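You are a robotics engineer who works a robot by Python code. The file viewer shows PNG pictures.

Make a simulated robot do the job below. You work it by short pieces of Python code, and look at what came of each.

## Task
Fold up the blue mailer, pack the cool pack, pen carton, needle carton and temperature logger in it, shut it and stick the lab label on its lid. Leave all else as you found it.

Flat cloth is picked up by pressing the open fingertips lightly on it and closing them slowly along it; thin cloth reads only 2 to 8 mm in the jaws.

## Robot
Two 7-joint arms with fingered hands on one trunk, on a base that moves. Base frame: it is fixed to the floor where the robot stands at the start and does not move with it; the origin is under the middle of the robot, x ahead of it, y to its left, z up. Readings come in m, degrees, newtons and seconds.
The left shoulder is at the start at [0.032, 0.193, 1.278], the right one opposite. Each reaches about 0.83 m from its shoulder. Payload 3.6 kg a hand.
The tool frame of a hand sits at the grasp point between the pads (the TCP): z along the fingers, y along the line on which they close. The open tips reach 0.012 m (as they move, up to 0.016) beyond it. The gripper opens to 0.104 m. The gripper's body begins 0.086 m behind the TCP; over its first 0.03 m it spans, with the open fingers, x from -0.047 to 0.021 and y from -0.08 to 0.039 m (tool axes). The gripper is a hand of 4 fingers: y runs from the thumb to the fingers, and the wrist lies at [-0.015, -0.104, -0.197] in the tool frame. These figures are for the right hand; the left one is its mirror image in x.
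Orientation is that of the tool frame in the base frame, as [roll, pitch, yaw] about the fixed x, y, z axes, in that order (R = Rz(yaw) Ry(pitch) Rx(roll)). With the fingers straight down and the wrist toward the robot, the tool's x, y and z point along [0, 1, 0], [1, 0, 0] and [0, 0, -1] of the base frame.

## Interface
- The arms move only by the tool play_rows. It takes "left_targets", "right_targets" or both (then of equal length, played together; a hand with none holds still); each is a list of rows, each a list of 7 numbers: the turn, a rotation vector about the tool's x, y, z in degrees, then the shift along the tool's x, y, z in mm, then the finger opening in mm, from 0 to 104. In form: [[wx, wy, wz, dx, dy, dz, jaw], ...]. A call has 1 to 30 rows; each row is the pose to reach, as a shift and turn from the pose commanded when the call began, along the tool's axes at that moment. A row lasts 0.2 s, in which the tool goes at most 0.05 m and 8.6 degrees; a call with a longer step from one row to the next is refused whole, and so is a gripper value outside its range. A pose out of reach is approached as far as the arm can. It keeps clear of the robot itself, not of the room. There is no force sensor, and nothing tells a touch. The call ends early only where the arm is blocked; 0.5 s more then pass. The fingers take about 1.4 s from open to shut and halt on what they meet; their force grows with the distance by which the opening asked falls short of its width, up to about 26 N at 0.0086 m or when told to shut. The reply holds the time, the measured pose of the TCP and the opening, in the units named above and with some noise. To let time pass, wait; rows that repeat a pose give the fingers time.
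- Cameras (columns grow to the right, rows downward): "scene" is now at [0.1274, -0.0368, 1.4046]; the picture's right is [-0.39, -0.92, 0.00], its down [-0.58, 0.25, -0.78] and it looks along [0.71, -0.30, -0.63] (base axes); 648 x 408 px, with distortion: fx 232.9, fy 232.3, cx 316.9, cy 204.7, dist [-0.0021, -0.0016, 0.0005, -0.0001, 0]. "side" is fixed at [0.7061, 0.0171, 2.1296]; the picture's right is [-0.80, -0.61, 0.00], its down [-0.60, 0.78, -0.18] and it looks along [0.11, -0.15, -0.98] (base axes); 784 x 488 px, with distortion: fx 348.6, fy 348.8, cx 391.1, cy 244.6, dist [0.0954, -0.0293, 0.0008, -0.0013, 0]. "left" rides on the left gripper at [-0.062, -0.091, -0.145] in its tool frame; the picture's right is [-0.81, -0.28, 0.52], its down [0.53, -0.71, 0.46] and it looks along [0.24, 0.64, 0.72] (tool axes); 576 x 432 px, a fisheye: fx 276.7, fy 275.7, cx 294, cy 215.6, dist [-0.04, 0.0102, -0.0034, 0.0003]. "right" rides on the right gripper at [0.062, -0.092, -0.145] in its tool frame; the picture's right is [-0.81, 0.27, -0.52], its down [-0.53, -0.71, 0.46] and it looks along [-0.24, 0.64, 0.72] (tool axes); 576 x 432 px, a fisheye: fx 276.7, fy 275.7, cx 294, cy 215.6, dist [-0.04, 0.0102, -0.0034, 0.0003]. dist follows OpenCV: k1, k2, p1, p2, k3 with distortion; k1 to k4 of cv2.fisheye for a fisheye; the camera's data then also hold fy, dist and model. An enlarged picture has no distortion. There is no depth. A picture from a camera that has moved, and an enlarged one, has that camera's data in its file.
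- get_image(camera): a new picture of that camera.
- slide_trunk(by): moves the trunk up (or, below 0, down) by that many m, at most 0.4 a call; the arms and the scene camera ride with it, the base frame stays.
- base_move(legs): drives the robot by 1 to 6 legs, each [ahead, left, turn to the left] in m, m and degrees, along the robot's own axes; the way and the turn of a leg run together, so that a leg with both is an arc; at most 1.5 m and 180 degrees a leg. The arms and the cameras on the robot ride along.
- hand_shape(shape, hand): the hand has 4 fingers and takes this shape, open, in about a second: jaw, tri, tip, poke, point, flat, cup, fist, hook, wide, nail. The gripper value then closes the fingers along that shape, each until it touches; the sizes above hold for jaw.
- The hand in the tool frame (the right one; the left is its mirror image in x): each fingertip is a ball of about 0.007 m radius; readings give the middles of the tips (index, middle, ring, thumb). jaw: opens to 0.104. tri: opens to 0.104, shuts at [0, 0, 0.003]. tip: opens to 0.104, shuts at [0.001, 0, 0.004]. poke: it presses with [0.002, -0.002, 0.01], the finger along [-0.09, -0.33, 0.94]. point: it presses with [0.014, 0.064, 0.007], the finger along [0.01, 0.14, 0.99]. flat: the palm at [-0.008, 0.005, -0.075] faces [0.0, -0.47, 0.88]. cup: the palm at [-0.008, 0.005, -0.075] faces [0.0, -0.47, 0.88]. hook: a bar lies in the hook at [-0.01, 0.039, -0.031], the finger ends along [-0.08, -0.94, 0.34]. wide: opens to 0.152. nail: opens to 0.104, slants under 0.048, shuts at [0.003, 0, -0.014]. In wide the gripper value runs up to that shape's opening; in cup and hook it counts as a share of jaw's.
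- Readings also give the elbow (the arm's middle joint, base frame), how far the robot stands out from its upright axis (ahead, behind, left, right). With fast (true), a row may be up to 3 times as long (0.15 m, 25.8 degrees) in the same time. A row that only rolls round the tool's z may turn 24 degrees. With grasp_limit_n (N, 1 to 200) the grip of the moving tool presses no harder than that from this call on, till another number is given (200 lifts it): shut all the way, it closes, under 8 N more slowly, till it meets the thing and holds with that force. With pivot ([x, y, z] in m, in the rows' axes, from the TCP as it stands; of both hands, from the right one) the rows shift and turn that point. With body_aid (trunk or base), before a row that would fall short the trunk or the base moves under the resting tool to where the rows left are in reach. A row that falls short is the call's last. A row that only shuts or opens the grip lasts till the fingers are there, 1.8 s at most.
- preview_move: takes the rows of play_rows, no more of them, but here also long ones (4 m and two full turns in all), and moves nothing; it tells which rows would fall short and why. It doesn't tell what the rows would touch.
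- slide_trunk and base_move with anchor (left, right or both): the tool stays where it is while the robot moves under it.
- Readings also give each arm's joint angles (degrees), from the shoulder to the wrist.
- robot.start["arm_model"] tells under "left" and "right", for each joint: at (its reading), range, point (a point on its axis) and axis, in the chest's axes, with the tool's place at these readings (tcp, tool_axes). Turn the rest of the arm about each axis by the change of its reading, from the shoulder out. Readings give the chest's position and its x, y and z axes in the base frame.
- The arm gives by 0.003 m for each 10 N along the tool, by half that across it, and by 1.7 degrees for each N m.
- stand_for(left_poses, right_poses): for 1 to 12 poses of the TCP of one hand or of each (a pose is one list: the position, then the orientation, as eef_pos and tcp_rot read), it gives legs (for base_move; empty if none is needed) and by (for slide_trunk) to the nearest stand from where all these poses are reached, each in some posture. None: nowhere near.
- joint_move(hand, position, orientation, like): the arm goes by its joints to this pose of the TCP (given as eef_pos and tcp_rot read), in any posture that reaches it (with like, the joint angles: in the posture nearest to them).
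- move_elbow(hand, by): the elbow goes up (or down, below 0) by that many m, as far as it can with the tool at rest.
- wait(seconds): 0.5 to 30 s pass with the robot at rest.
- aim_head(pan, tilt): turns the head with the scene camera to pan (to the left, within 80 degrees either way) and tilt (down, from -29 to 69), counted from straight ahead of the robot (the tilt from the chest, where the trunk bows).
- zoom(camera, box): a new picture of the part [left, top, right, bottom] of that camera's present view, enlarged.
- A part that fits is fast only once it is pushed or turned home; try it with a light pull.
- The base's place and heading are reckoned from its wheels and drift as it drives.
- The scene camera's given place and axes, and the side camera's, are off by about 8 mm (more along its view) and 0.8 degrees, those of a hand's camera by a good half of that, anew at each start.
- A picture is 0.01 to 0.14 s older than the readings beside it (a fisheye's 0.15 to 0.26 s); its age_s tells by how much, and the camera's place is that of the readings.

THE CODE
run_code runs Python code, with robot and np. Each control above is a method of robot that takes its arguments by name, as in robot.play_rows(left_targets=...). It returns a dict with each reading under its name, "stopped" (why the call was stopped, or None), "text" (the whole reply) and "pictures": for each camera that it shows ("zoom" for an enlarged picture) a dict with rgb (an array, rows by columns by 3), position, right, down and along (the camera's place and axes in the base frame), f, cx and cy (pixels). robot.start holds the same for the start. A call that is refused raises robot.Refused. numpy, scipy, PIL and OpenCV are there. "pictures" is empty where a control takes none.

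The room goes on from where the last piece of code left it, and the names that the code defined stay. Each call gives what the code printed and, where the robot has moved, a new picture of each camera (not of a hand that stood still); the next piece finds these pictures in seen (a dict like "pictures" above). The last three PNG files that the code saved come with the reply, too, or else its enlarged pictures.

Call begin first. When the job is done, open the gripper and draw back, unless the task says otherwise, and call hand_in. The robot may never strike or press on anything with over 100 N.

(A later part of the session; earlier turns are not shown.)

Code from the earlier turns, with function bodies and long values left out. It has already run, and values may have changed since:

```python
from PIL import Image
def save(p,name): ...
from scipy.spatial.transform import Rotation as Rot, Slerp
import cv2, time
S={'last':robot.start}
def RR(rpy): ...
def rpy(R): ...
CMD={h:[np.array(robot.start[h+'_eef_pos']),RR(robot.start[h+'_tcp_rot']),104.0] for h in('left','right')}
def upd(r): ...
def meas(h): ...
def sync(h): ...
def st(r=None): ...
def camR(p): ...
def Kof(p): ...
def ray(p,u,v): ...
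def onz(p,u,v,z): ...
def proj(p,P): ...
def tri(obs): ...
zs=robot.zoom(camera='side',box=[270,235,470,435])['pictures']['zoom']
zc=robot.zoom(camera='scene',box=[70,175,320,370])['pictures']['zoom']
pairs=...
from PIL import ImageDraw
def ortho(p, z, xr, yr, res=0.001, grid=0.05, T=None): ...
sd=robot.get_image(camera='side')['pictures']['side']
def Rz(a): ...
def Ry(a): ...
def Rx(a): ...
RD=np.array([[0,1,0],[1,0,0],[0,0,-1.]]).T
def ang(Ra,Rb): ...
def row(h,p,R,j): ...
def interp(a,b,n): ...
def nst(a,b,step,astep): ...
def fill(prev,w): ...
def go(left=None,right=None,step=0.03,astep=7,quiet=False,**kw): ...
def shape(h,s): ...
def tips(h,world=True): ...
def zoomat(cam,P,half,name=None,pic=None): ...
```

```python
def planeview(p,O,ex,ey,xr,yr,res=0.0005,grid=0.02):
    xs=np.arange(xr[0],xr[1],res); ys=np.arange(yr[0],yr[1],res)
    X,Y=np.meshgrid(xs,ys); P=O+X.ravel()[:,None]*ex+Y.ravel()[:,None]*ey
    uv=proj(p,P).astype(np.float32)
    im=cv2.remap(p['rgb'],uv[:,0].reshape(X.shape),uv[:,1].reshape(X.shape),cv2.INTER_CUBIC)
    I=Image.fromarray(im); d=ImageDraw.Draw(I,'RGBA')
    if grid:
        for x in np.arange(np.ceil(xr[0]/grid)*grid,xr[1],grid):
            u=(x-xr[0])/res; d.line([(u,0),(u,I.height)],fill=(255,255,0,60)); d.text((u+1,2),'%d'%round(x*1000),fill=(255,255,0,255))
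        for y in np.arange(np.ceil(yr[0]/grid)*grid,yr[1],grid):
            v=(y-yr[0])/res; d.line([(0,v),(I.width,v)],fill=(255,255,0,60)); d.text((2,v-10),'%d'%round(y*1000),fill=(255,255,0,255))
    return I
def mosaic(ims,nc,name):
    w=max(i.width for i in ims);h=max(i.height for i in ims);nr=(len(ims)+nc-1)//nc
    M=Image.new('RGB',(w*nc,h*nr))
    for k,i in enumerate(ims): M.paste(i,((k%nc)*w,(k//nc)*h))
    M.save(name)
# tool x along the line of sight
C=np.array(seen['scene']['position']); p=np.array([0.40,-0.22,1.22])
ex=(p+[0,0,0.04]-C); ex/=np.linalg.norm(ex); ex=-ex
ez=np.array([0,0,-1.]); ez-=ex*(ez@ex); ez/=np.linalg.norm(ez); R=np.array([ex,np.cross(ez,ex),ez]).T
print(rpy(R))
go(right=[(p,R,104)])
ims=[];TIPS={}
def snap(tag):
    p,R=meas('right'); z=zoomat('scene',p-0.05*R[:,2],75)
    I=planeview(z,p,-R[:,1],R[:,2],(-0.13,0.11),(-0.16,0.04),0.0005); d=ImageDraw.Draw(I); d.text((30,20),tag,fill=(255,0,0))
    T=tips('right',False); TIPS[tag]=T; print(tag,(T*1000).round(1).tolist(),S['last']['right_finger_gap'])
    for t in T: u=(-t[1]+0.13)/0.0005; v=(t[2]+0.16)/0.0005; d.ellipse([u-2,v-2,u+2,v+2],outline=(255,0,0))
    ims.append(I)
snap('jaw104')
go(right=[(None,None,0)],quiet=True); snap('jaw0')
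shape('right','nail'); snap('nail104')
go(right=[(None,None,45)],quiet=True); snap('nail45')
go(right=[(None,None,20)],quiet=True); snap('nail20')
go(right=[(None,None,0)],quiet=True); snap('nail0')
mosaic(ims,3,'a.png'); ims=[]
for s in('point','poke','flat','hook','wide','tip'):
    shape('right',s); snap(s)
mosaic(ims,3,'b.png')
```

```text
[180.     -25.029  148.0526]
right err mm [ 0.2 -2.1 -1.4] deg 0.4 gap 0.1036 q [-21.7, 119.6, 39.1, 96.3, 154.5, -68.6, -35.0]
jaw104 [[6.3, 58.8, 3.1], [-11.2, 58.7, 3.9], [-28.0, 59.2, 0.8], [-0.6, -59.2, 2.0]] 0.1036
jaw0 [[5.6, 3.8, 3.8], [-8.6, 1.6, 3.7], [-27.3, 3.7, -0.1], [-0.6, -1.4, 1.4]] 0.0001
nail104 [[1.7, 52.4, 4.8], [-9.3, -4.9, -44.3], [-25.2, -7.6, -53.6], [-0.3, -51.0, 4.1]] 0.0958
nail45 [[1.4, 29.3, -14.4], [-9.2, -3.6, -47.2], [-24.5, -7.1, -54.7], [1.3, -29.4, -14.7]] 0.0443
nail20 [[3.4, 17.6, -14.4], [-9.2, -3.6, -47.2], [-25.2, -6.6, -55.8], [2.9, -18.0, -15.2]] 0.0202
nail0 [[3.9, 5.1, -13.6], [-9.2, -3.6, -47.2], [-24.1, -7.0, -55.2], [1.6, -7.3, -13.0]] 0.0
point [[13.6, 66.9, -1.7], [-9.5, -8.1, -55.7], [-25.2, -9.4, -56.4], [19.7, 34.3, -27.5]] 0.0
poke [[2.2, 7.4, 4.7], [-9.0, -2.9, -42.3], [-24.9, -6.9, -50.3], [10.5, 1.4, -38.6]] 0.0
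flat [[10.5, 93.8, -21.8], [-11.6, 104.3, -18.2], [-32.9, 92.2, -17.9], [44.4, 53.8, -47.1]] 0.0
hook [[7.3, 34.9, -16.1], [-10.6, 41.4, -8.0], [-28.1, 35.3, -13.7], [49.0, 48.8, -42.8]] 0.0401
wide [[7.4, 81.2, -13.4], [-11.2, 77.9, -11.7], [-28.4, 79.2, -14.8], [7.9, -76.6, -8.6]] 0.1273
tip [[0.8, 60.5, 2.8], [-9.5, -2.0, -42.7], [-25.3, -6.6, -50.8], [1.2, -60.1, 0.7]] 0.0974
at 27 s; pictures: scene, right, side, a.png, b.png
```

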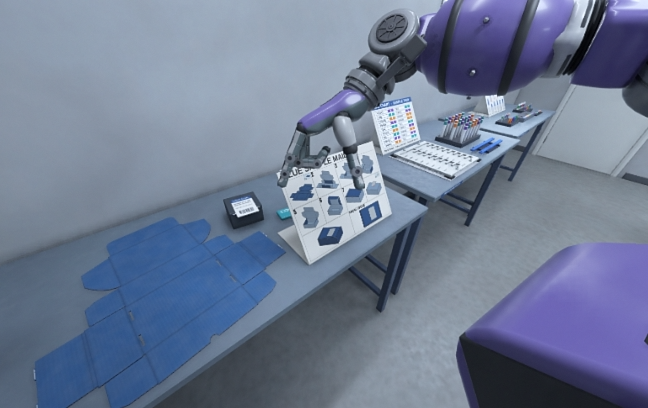

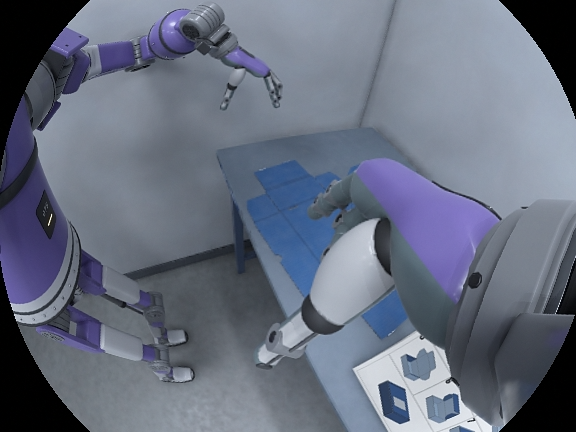

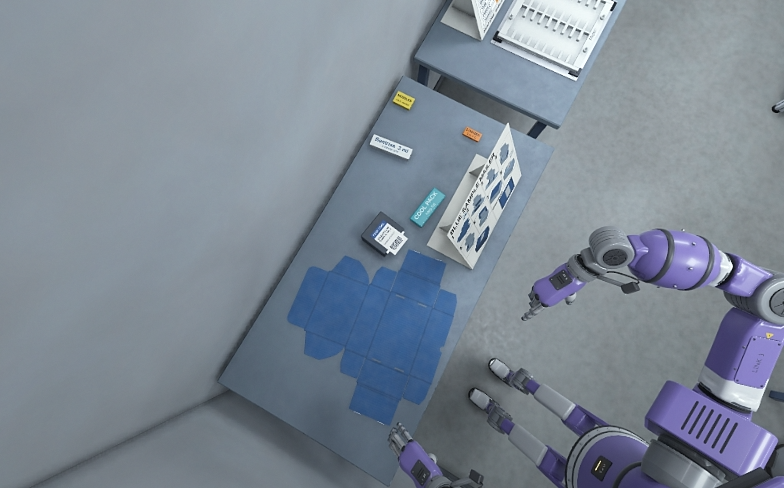

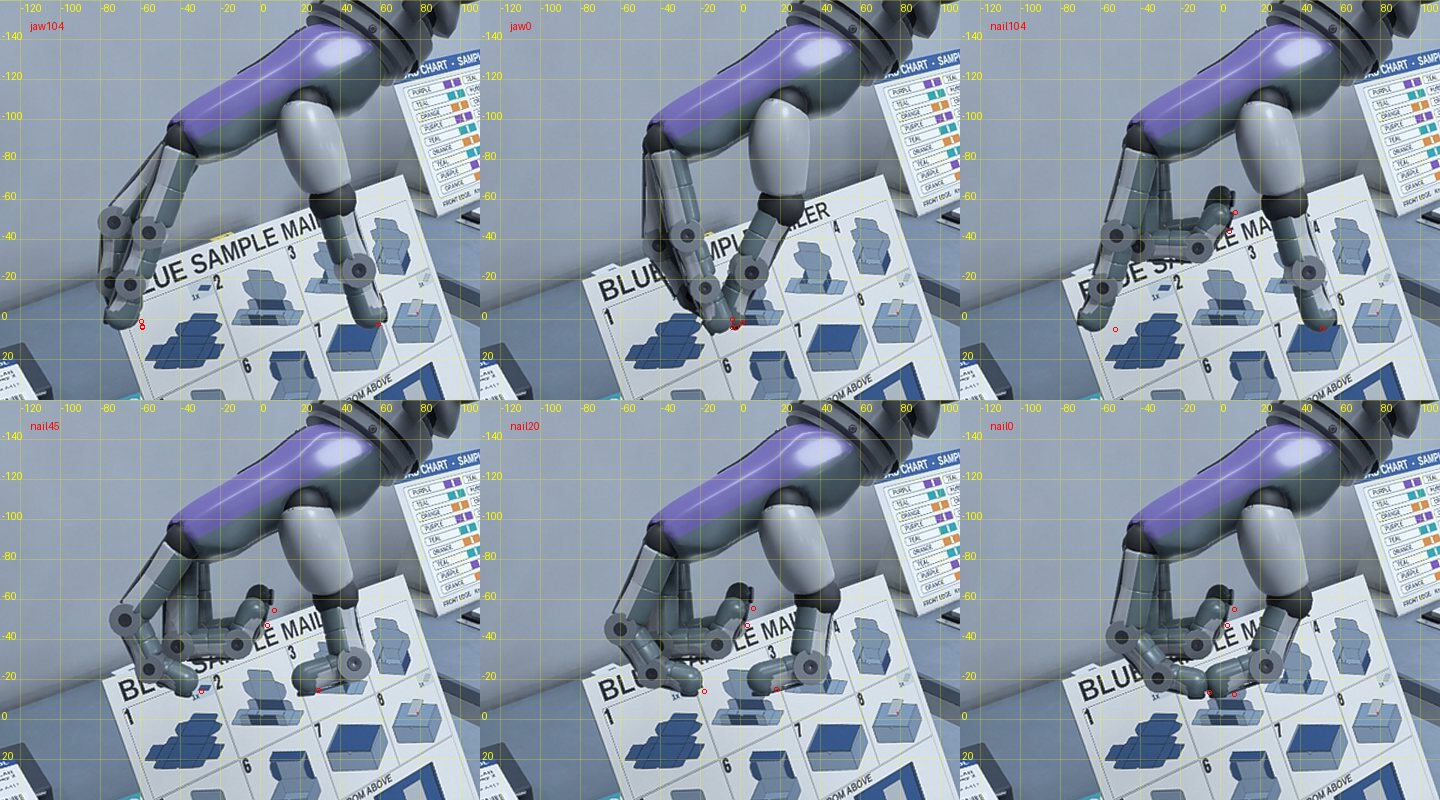

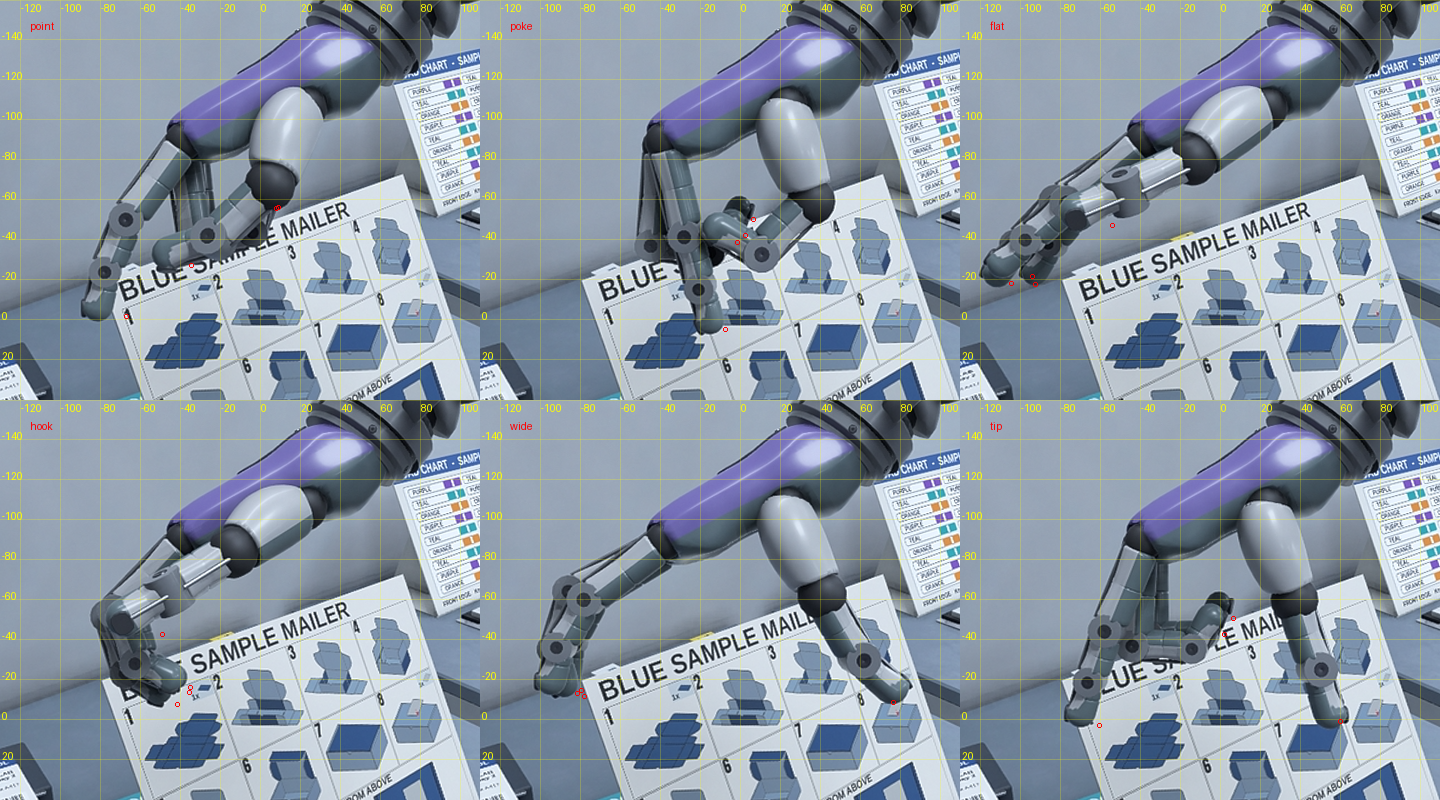

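```python
pr=seen['right']; 
Image.fromarray(pr['rgb']).resize((1152,864),Image.BICUBIC).save('a.png')
for uv in[(135,276),(180,264),(230,252)]: print(onz(pr,*uv,0.0))
sd=seen['side']
for uv in[(219,383),(389,486),(553,148),(404,77)]: print(onz(sd,*uv,0.84))
for uv in[(190,378),(186,338)]: print('foot',onz(pr,*uv,0.02))
print(S['last']['stands out'])
```

```text
[-0.1944  0.4982  0.    ]
[0.0948 0.5405 0.    ]
[0.4007 0.5732 0.    ]
[1.0271 0.5596 0.84  ]
[0.3774 0.4582 0.84  ]
[ 0.5839 -0.8583  0.84  ]
[ 1.229  -0.7555  0.84  ]
foot [ 0.0731 -0.121   0.02  ]
foot [0.0879 0.0892 0.02  ]
[0.526, 0.26, 0.542, 0.529]
at 27 s; pictures: a.png
```

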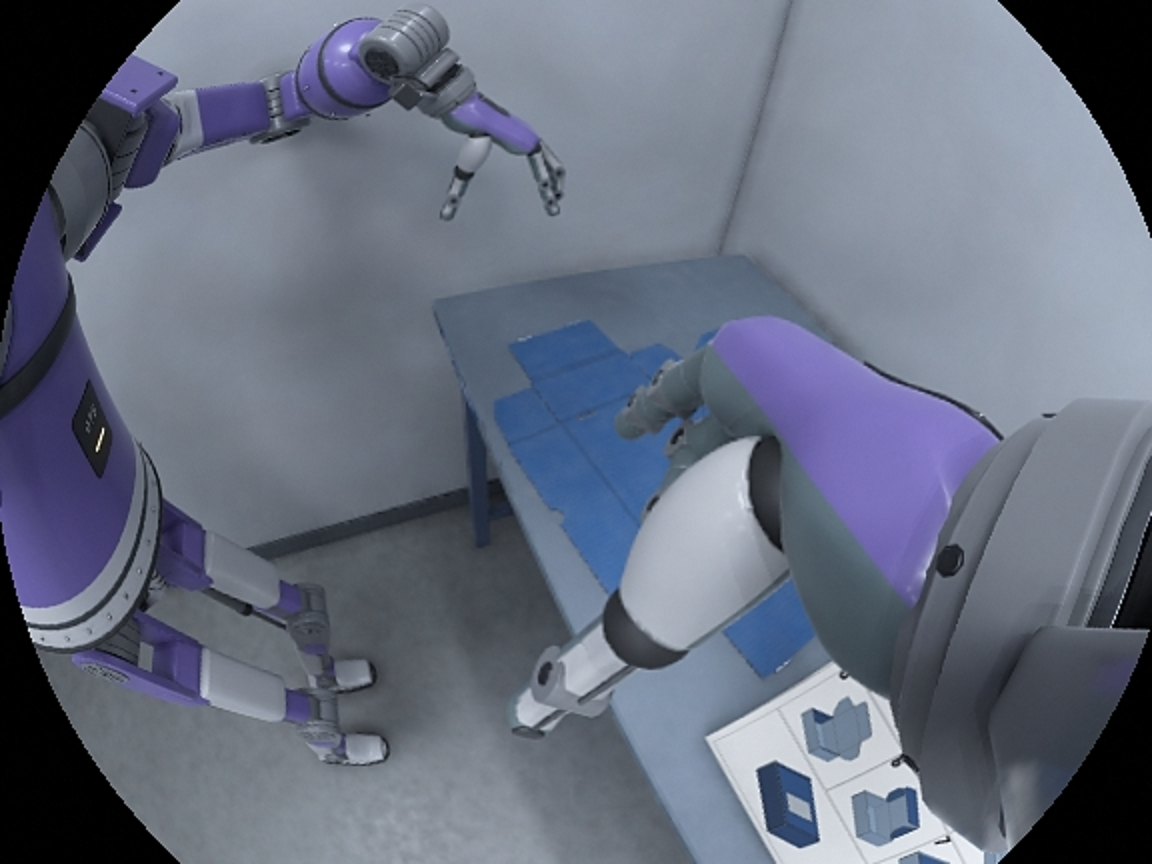

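```python
shape('right','jaw')
go(right=[([0.40,-0.20,1.16],RD,104)])
r=upd(robot.base_move(legs=[[0.16,-0.065,0],[0,0,11]])); print(r['text'])
sync('left');sync('right')
upd(robot.aim_head(pan=0,tilt=50))
```

```text
right err mm [ 2.5 -1.4 -0.3] deg 0.6 gap 0.1031 q [-1.1, 135.0, 21.1, 136.5, 78.3, -44.3, 81.3]
time_s: 32.9
left_eef_pos: [0.5505, 0.2699, 1.1]
left_tcp_rot: [179.9, 0.0, 101.3]
left_finger_gap: 0.1038
left_shape: jaw
left_fingertips: [[-0.0061, 0.0576, 0.0034], [0.0101, 0.0586, 0.004], [0.0275, 0.0608, -0.0004], [0.0001, -0.0592, 0.0019]]
left_joint angles: [65.0, 64.4, -38.7, 126.7, 55.7, -87.1, 49.2]
left_elbow: [0.2272, 0.4256, 1.1984]
right_eef_pos: [0.5922, -0.1822, 1.1597]
right_tcp_rot: [-179.9, -0.4, 100.9]
right_finger_gap: 0.1031
right_shape: jaw
right_fingertips: [[0.006, 0.057, 0.0022], [-0.011, 0.0593, 0.0042], [-0.0273, 0.0586, 0.001], [0.0002, -0.0607, 0.0018]]
right_joint angles: [-1.1, 134.9, 21.1, 136.4, 78.5, -44.2, 80.9]
right_elbow: [0.3565, -0.4365, 1.4891]
trunk travel left (down, up): [-0.5, 0.036]
robot x, y, heading: [0.1562, -0.0606, 11.1]
stands out: [0.526, 0.26, 0.542, 0.482]
chest position: [0.1709, -0.0607, 1.2839]
chest axes: [[0.9461, 0.1895, -0.2625], [-0.1963, 0.9805, 0.0004], [0.2574, 0.0511, 0.9649]]
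head pan, tilt: [-29.9, 35.1]
at 34 s; pictures: scene, right, left, side
```

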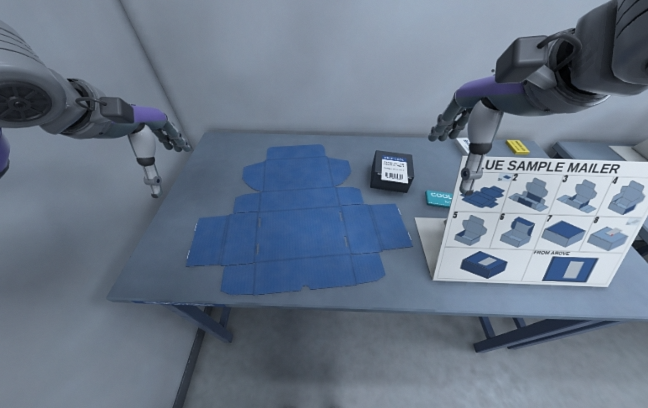

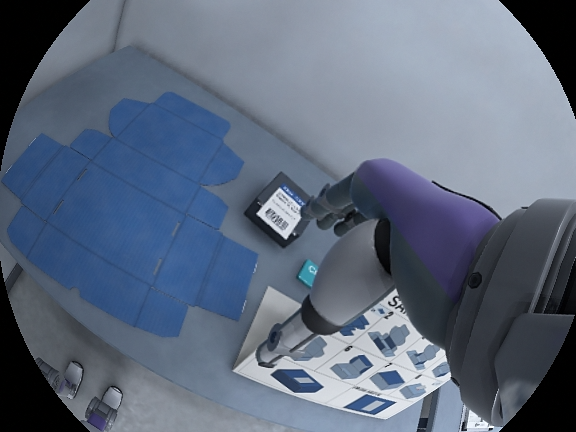

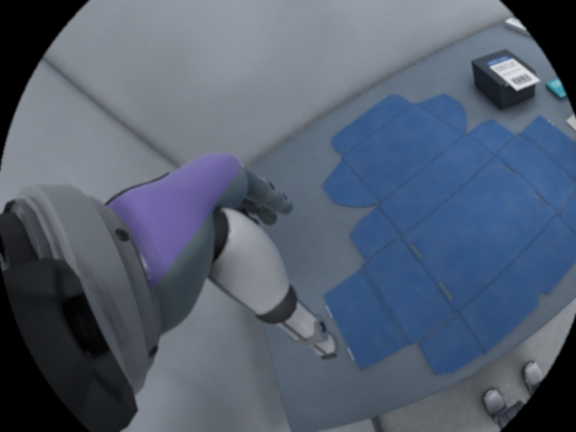

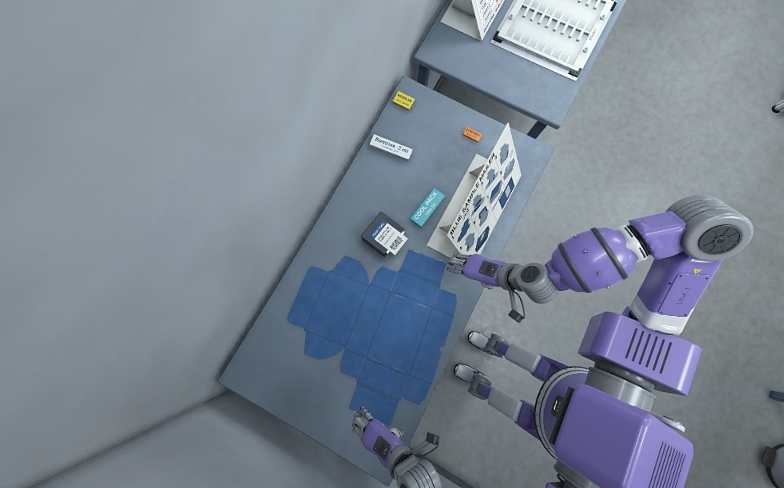

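```python
RAW=[]
def grab(cam):
    p=robot.get_image(camera=cam)['pictures'][cam]; p['cam']=cam; return p
def zoom(cam,box):
    p=robot.zoom(camera=cam,box=[int(round(b)) for b in box])['pictures']['zoom']; p['cam']=cam; return p
upd(robot.wait(seconds=0.5))
RAW+= [zoom('side',[270,235,470,435]),zoom('scene',[170,135,430,305]),grab('left'),grab('right')]
upd(robot.aim_head(pan=30,tilt=62)); upd(robot.wait(seconds=0.5)); RAW.append(grab('scene'))
upd(robot.aim_head(pan=-15,tilt=30)); upd(robot.wait(seconds=0.5)); RAW.append(grab('scene'))
upd(robot.aim_head(pan=12,tilt=50)); upd(robot.wait(seconds=0.5)); RAW.append(grab('scene'))
RP=[([0.62,-0.10,1.0],Rz(16)@RD),([0.60,-0.02,0.96],Rz(60)@RD),([0.60,-0.05,0.98],Rz(-15)@RD),([0.62,-0.08,0.95],Rz(30)@Ry(-25)@RD)]
for p,R in RP:
    go(right=[(p,R,104)]); upd(robot.wait(seconds=0.5)); RAW.append(grab('right'))
go(right=[([0.58,-0.14,1.02],Rz(16)@RD,104)])
LP=[([0.58,0.22,1.0],Rz(10)@RD),([0.58,0.14,0.96],Rz(-30)@RD),([0.58,0.14,0.98],Rz(35)@RD),([0.58,0.2,0.95],Rz(0)@Ry(-25)@RD)]
for p,R in LP:
    go(left=[(p,R,104)]); upd(robot.wait(seconds=0.5)); RAW.append(grab('left')); print(S['last']['left_elbow'])
mosaic([ortho(p,0.84,(0.4,1.1),(-0.3,0.42),0.002,0.1) for p in RAW],5,'a.png')
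```

```text
right err mm [-0.1  0.8  1.1] deg 0.5 gap 0.1031 q [-50.4, 140.3, 43.8, 126.4, 42.3, -54.6, 102.3]
right err mm [-0.8 -0.2 -0.8] deg 0.2 gap 0.1031 q [-58.2, 146.8, 45.1, 114.2, 46.0, -24.0, 62.7]
right err mm [-0.2 11.1 -7.9] deg 30.4 gap 0.1031 q [-66.6, 146.7, 58.5, 123.2, 39.7, -67.0, 103.7]
right err mm [11.9 23.5 -7.6] deg 30.8 gap 0.1031 q [-67.6, 133.9, 38.0, 110.8, -57.1, -22.8, 144.2]
right err mm [48.2 13.2 -5.6] deg 30.7 gap 0.1031 q [-33.4, 146.8, 16.5, 120.1, 20.1, -11.3, 103.0]
left err mm [-0.1  1.5  0.1] deg 0.3 gap 0.1038 q [56.7, 53.0, -48.5, 120.9, 37.5, -80.7, 52.5]
[0.2531, 0.394, 1.1424]
left err mm [-0.4  0.4 -1.2] deg 0.2 gap 0.1038 q [57.7, 49.2, -55.0, 114.2, 53.9, -61.7, 14.0]
[0.266, 0.3828, 1.131]
left err mm [-1.4  0.3  0. ] deg 0.4 gap 0.1038 q [56.9, 30.8, -54.1, 120.0, 16.4, -109.9, 77.8]
[0.3178, 0.3084, 1.0835]
left err mm [-1.9  0.5 -0.5] deg 0.1 gap 0.1038 q [41.1, 61.2, -57.7, 125.7, -4.7, -49.3, 71.8]
[0.1839, 0.404, 1.1286]
at 61 s; pictures: scene, right, left, side, a.png
```

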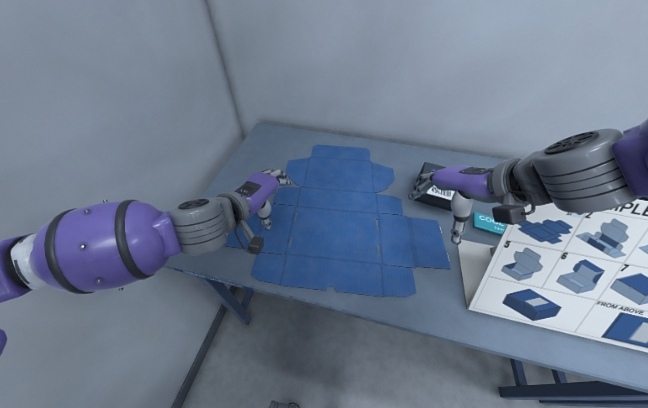

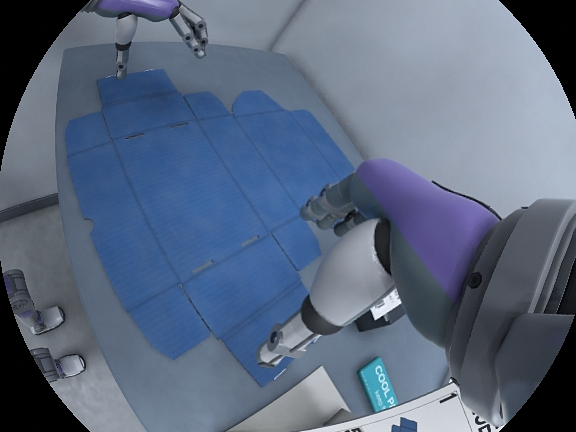

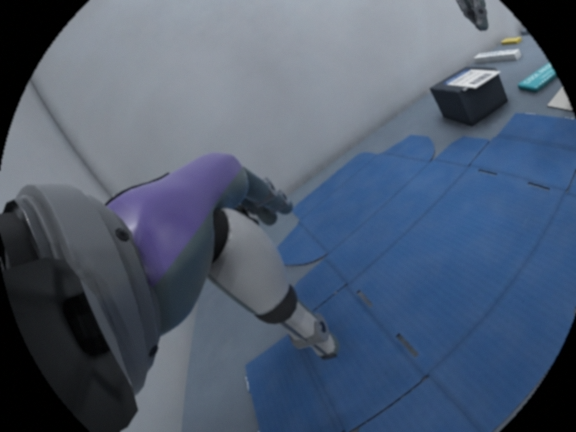

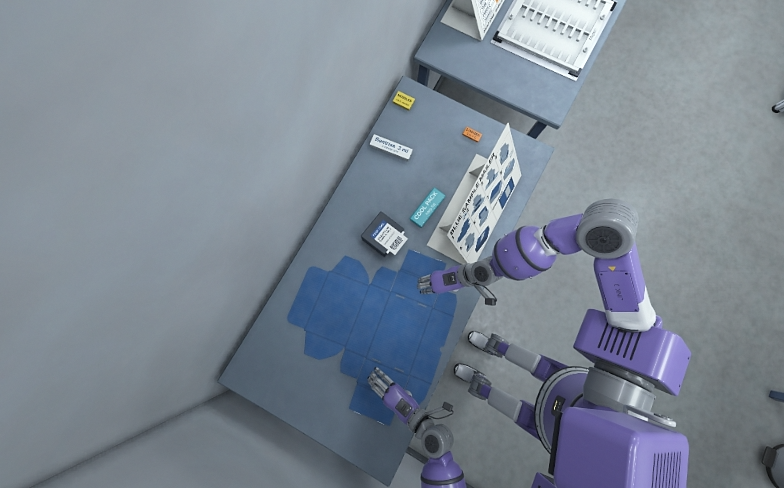

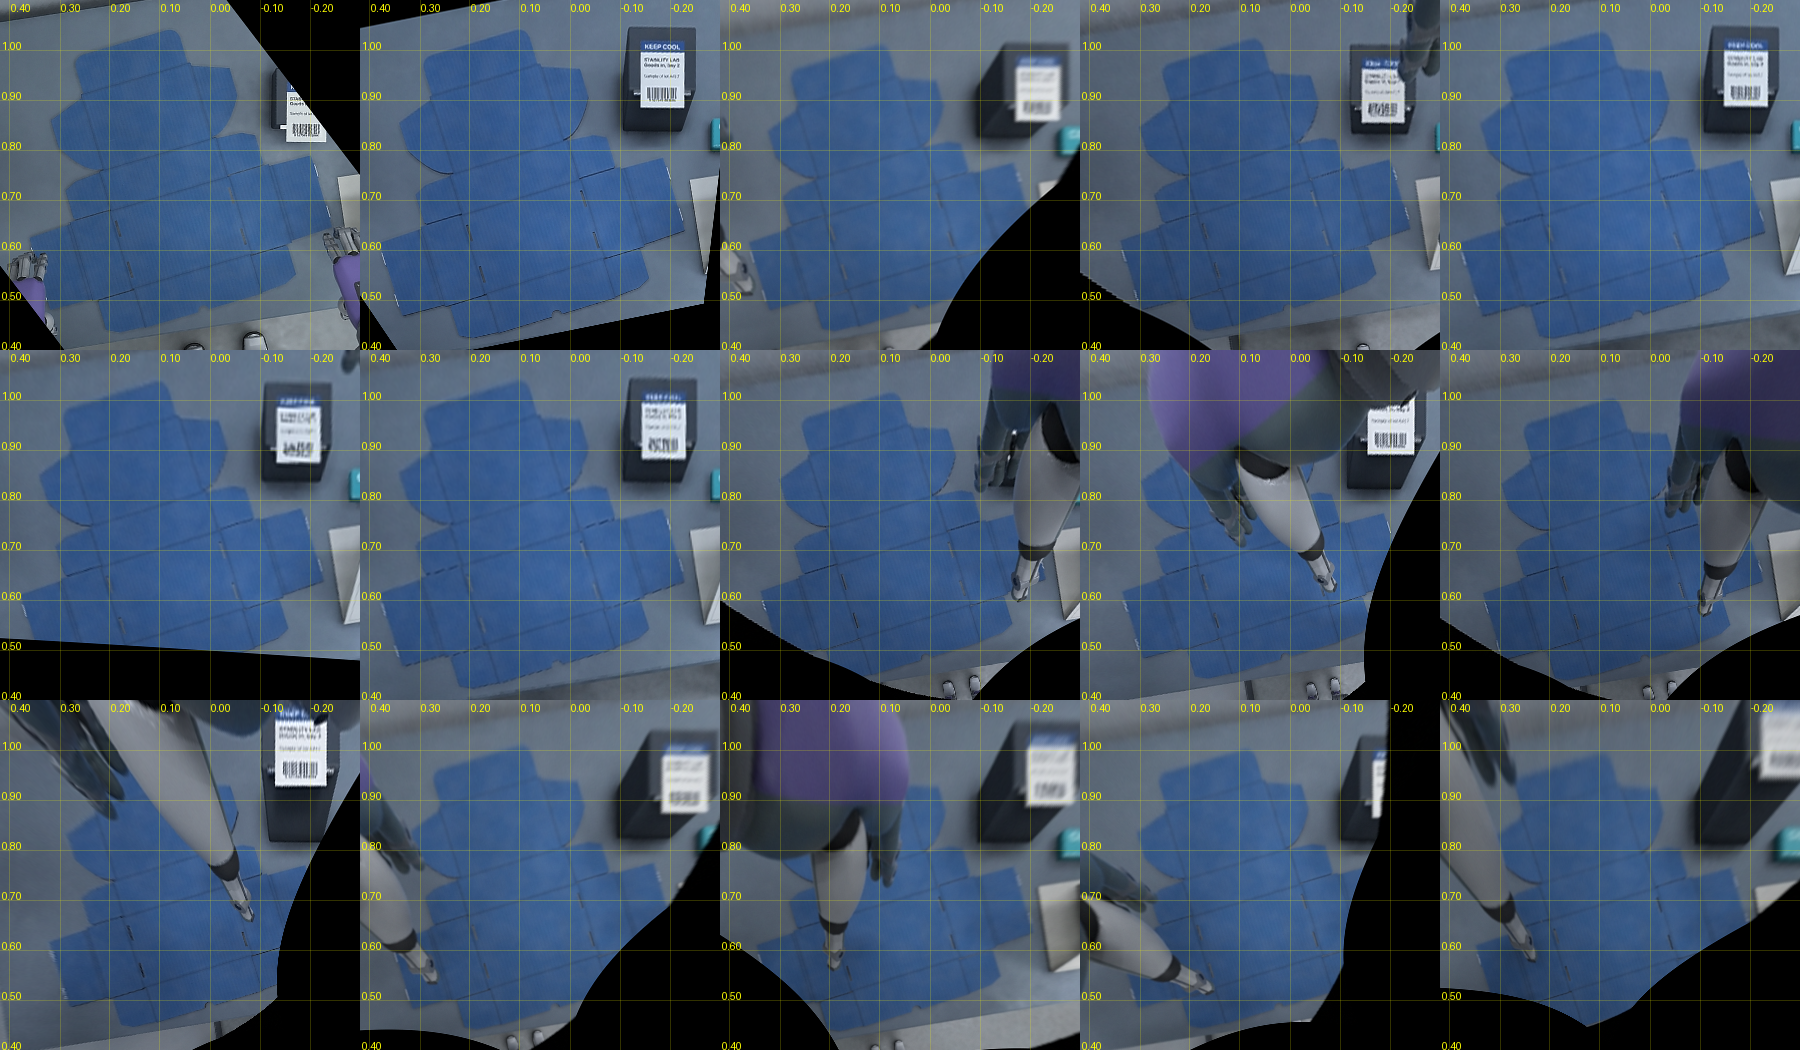

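```python
sync('right'); st()
def go(left=None,right=None,step=0.03,astep=7,quiet=False,tol=(0.008,3.0),**kw):
    W={h:w for h,w in(('left',left),('right',right)) if w is not None}
    seq={h:[] for h in W}; cur={h:tuple(CMD[h]) for h in W}
    for i in range(len(next(iter(W.values())))):
        nx={h:fill(cur[h],W[h][i]) for h in W}
        n=max(nst(cur[h],nx[h],step,astep) for h in W)
        for h in W: seq[h]+=interp(cur[h],nx[h],n)
        cur=nx
    N=len(next(iter(seq.values())))
    for s in range(0,N,30):
        a={h+'_targets':[row(h,*q) for q in seq[h][s:s+30]] for h in W}
        r=upd(robot.play_rows(**a,**kw))
        for h in W: CMD[h]=list(seq[h][s:s+30][-1])
        bad=bool(r['stopped'])
        for h in W:
            p,R=meas(h)
            if np.linalg.norm(p-CMD[h][0])>tol[0] or ang(R,CMD[h][1])>tol[1]: bad=True
        if bad:
            for h in W:
                p,R=meas(h); print(h,'OFF mm',(p-CMD[h][0])*1000,'deg %.1f'%ang(R,CMD[h][1]))
            print('stopped:',r['stopped']); print(r['text'])
            for h in W: sync(h)
            raise RuntimeError('move fell short')
    if not quiet:
        for h in W:
            p,R=meas(h); print(h,'err mm',((p-CMD[h][0])*1000).round(1),'deg %.1f'%ang(R,CMD[h][1]),'gap',S['last'][h+'_finger_gap'],'q',np.round(S['last'][h+'_joint angles']).astype(int).tolist())
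    return True
print(robot.preview_move(right_targets=[row('right',np.array([0.58,-0.08,1.05]),Rz(45)@RD,104)])['text'])
go(right=[([0.58,-0.08,1.05],None,104)])
r=upd(robot.move_elbow(hand='right',by=-0.3)); print(r['text'])
```

```text
t 60.9 stopped None
  left [0.5782, 0.2, 0.95] [155.1, 0.1, 89.9] gap 0.1038 jaw q [41.2, 61.1, -57.6, 125.8, -4.6, -49.5, 71.8] elb [0.1839, 0.404, 1.1286]
  right [0.6284, -0.127, 1.0146] [179.9, -0.1, 136.7] gap 0.1031 jaw q [-32.0, 146.9, 16.1, 120.6, 20.2, -11.2, 103.1] elb [0.4677, -0.3631, 1.4394]
every row is in reach
right fingertips at the last pose, as now bent (base frame): [[0.616, -0.036, 1.045], [0.63, -0.047, 1.044], [0.641, -0.058, 1.047], [0.538, -0.123, 1.046]]
right err mm [ 1.2 -1.4 -0.8] deg 0.4 gap 0.1031 q [-28, 147, 26, 131, 41, -22, 90]
time_s: 63.6
left_eef_pos: [0.5795, 0.1997, 0.9497]
left_tcp_rot: [155.1, 0.1, 89.9]
left_finger_gap: 0.1039
left_shape: jaw
left_fingertips: [[-0.0061, 0.0576, 0.0034], [0.0101, 0.0586, 0.004], [0.0275, 0.0608, -0.0004], [0.0001, -0.0592, 0.0019]]
left_joint angles: [42.0, 61.4, -58.6, 125.8, -4.8, -49.6, 72.4]
left_elbow: [0.1871, 0.407, 1.1313]
right_eef_pos: [0.5803, -0.0801, 1.0494]
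right_tcp_rot: [179.7, 0.0, 136.6]
right_finger_gap: 0.1031
right_shape: jaw
right_fingertips: [[0.006, 0.057, 0.0022], [-0.011, 0.0593, 0.0042], [-0.0273, 0.0586, 0.001], [0.0002, -0.0607, 0.0018]]
right_joint angles: [-63.4, 124.1, 70.0, 130.8, 59.0, -51.0, 51.6]
right_elbow: [0.4685, -0.4459, 1.3074]
right hand out of reach, approached as far as the arm can: row 1
trunk travel left (down, up): [-0.5, 0.036]
robot x, y, heading: [0.1561, -0.0605, 11.1]
stands out: [0.533, 0.26, 0.527, 0.505]
chest position: [0.1703, -0.0612, 1.2831]
chest axes: [[0.946, 0.1897, -0.2627], [-0.1966, 0.9805, 0.0], [0.2576, 0.0517, 0.9649]]
head pan, tilt: [11.9, 49.9]
at 64 s; pictures: scene, right, side
```

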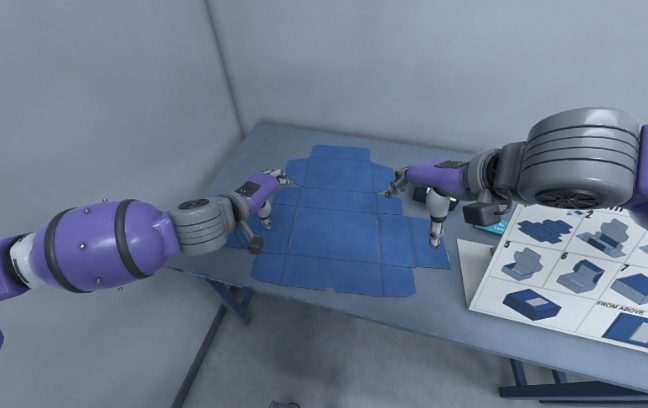

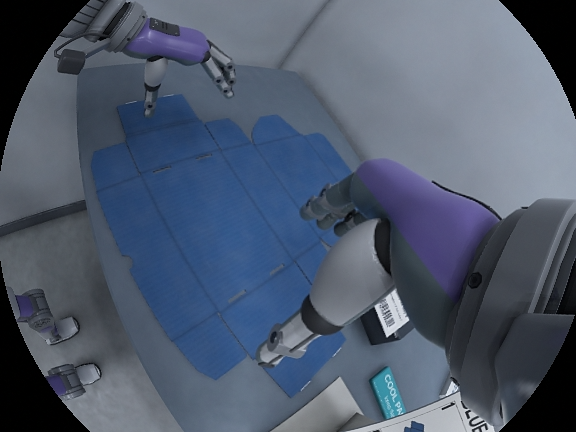

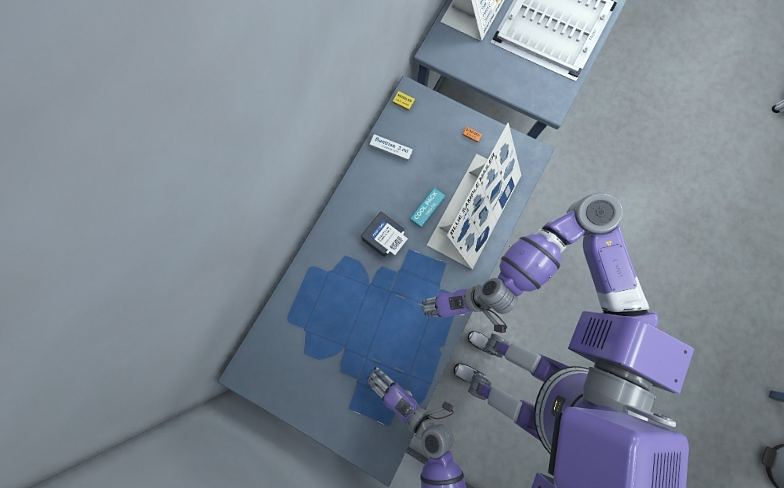

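```python
AM=robot.start['arm_model']
def chest(r=None):
    r=r or S['last']; return np.array(r['chest position']),np.array(r['chest axes']).T
def fk(h,q,ch=None):
    m=AM[h]; c,C=ch or chest(); R=np.eye(3); t=np.zeros(3); pts=[];axs=[]
    for i in range(7):
        a=np.array(m['axis'][i]); a=a/np.linalg.norm(a); p=np.array(m['point'][i])
        pts.append(R@p+t); axs.append(R@a)
        Ri=Rot.from_rotvec(a*np.radians(q[i]-m['at'][i])).as_matrix()
        t=R@(p-Ri@p)+t; R=R@Ri
    return C@(R@np.array(m['tcp'])+t)+c, C@R@np.array(m['tool_axes']).T, np.array(pts)@C.T+c, np.array(axs)@C.T
def ik(h,p,R,q0,ch=None,it=60,qref=None,wref=0.0):
    q=np.array(q0,float); lim=np.array(AM[h]['range'])
    for k in range(it):
        P,Rr,pts,ax=fk(h,q,ch)
        e=np.r_[p-P,0.3*Rot.from_matrix(R@Rr.T).as_rotvec()]
        if np.linalg.norm(e)<3e-4 and (wref==0 or k>15): break
        J=np.vstack([np.cross(ax,P-pts).T,0.3*ax.T])
        Ji=J.T@np.linalg.inv(J@J.T+1e-4*np.eye(6)); dq=Ji@e
        if wref: dq+=(np.eye(7)-Ji@J)@(np.radians(np.array(qref)-q)*wref)
        dq*=min(1,0.3/max(1e-9,np.abs(dq).max()))
        q=np.clip(q+np.degrees(dq),lim[:,0]+2,lim[:,1]-2)
    P,Rr,pts,ax=fk(h,q,ch)
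    return q,np.linalg.norm(p-P),ang(R,Rr),pts
for h in('left','right'):
    P,R,pts,_=fk(h,S['last'][h+'_joint angles']); print(P-meas(h)[0],ang(R,meas(h)[1]),pts[3])
tgt=(np.array([0.56,-0.10,1.12]),Rz(40)@RD)
go(right=[(*tgt,104)])
q0=np.array(S['last']['right_joint angles'])
q1,e,ea,pts=ik('right',*tgt,[60,55,-50,125,50,-70,30]); print(q1,e,ea,pts[3])
for t in np.linspace(0,1,7):
    P,R,pts,_=fk('right',q0+(q1-q0)*t); print(P,pts[3],pts[5])
# card top corners
print(tri([(RAW[0] if False else seen['side'],508,123),(robot.start['pictures']['scene'],408,124)]))
print(tri([(seen['side'],451,235),(robot.start['pictures']['scene'],306,151)]))
```

```text
[-0.0013 -0.0001  0.0001] 0.17642833633602895 [0.1888 0.4061 1.1319]
[-0.0009 -0.001  -0.0008] 0.26945189397289243 [ 0.4667 -0.4461  1.3071]
right err mm [ 0.1 -1.2 -2.6] deg 0.5 gap 0.1031 q [-42, 122, 63, 137, 71, -55, 57]
[ 73.6388  51.0829 -44.3284 137.3639  63.4488 -91.4548  42.8145] 1.4748589100350744e-05 0.0020056363435714012 [ 0.4604 -0.4339  1.1839]
[ 0.5601 -0.1011  1.1188] [ 0.4377 -0.4615  1.365 ] [ 0.4907 -0.1812  1.3159]
[ 0.5958 -0.2038  1.1341] [ 0.3759 -0.5087  1.3625] [ 0.4962 -0.2475  1.3297]
[ 0.5978 -0.2686  1.1323] [ 0.3302 -0.5387  1.3226] [ 0.4916 -0.2984  1.3269]
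[ 0.59   -0.2791  1.1146] [ 0.3172 -0.546   1.2621] [ 0.4894 -0.3184  1.3105]
[ 0.5843 -0.239   1.0999] [ 0.3419 -0.5287  1.2049] [ 0.4951 -0.3004  1.2957]
[ 0.5763 -0.17    1.1025] [ 0.396  -0.4893  1.174 ] [ 0.5004 -0.2492  1.2975]
[ 0.56 -0.1   1.12] [ 0.4604 -0.4339  1.1839] [ 0.4896 -0.1787  1.3172]
(array([ 0.766 , -0.6659,  1.1044]), [0.0007, 0.0007])
(array([ 0.6992, -0.2564,  1.1097]), [0.0095, 0.0095])
at 65 s; pictures: scene, right, side
```

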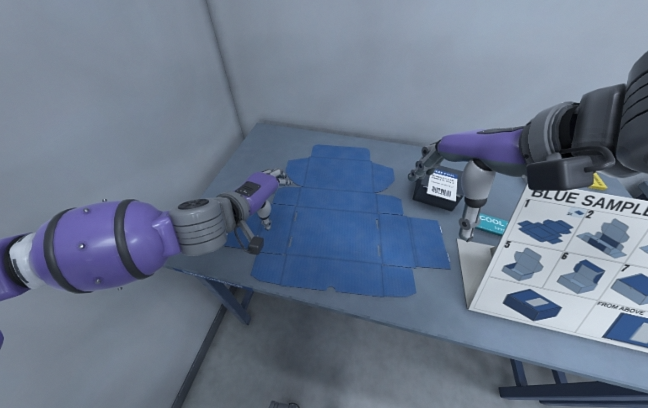

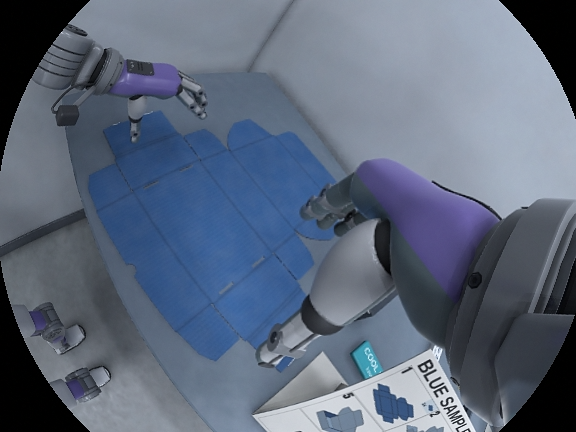

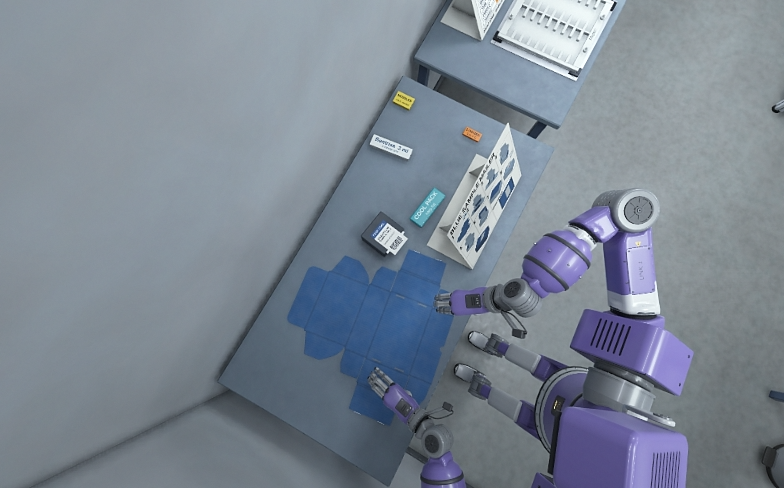

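```python
def jmove(h,p,R,like):
    r=upd(robot.joint_move(hand=h,position=[float(x) for x in p],orientation=[float(x) for x in rpy(R)],like=[float(x) for x in like])); sync(h)
    print(r['stopped'],r[h+'_joint angles'],r[h+'_eef_pos']); return r
go(right=[([0.57,-0.08,1.16],None,104)])
q1,e,ea,pts=ik('right',np.array([0.58,-0.08,1.15]),Rz(40)@RD,[74,51,-44,130,63,-85,42]); print(q1,e)
jmove('right',[0.58,-0.08,1.15],Rz(40)@RD,q1)
go(right=[([0.60,-0.08,1.0],Rz(20)@RD,104)],left=[([0.55,0.24,1.0],Rz(10)@RD,104)])
st()
```

```text
right err mm [0.4 1.1 0.1] deg 0.2 gap 0.1031 q [-38, 127, 66, 132, 80, -56, 56]
[ 81.2753  45.6241 -46.4328 130.79    65.7954 -94.3203  42.4294] 1.835102943097497e-05
None [81.3, 45.7, -46.4, 131.0, 65.7, -94.3, 42.5] [0.5786, -0.0798, 1.151]
left err mm [-1.9 -0.2 -0.1] deg 0.2 gap 0.1039 q [61, 64, -55, 127, 41, -75, 58]
right err mm [0.7 0.2 0.3] deg 0.2 gap 0.1031 q [63, 44, -59, 128, 34, -88, 60]
t 71.4 stopped None
  left [0.5481, 0.2398, 0.9999] [-179.9, 0.0, 99.8] gap 0.1039 jaw q [60.6, 63.8, -55.2, 127.1, 40.9, -75.0, 57.8] elb [0.2196, 0.4211, 1.1804]
  right [0.6007, -0.0798, 1.0003] [180.0, 0.0, 110.2] gap 0.1031 jaw q [63.0, 44.5, -59.3, 128.4, 33.5, -87.8, 59.5] elb [0.4541, -0.4058, 1.13]
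at 71 s; pictures: scene, right, left, side
```

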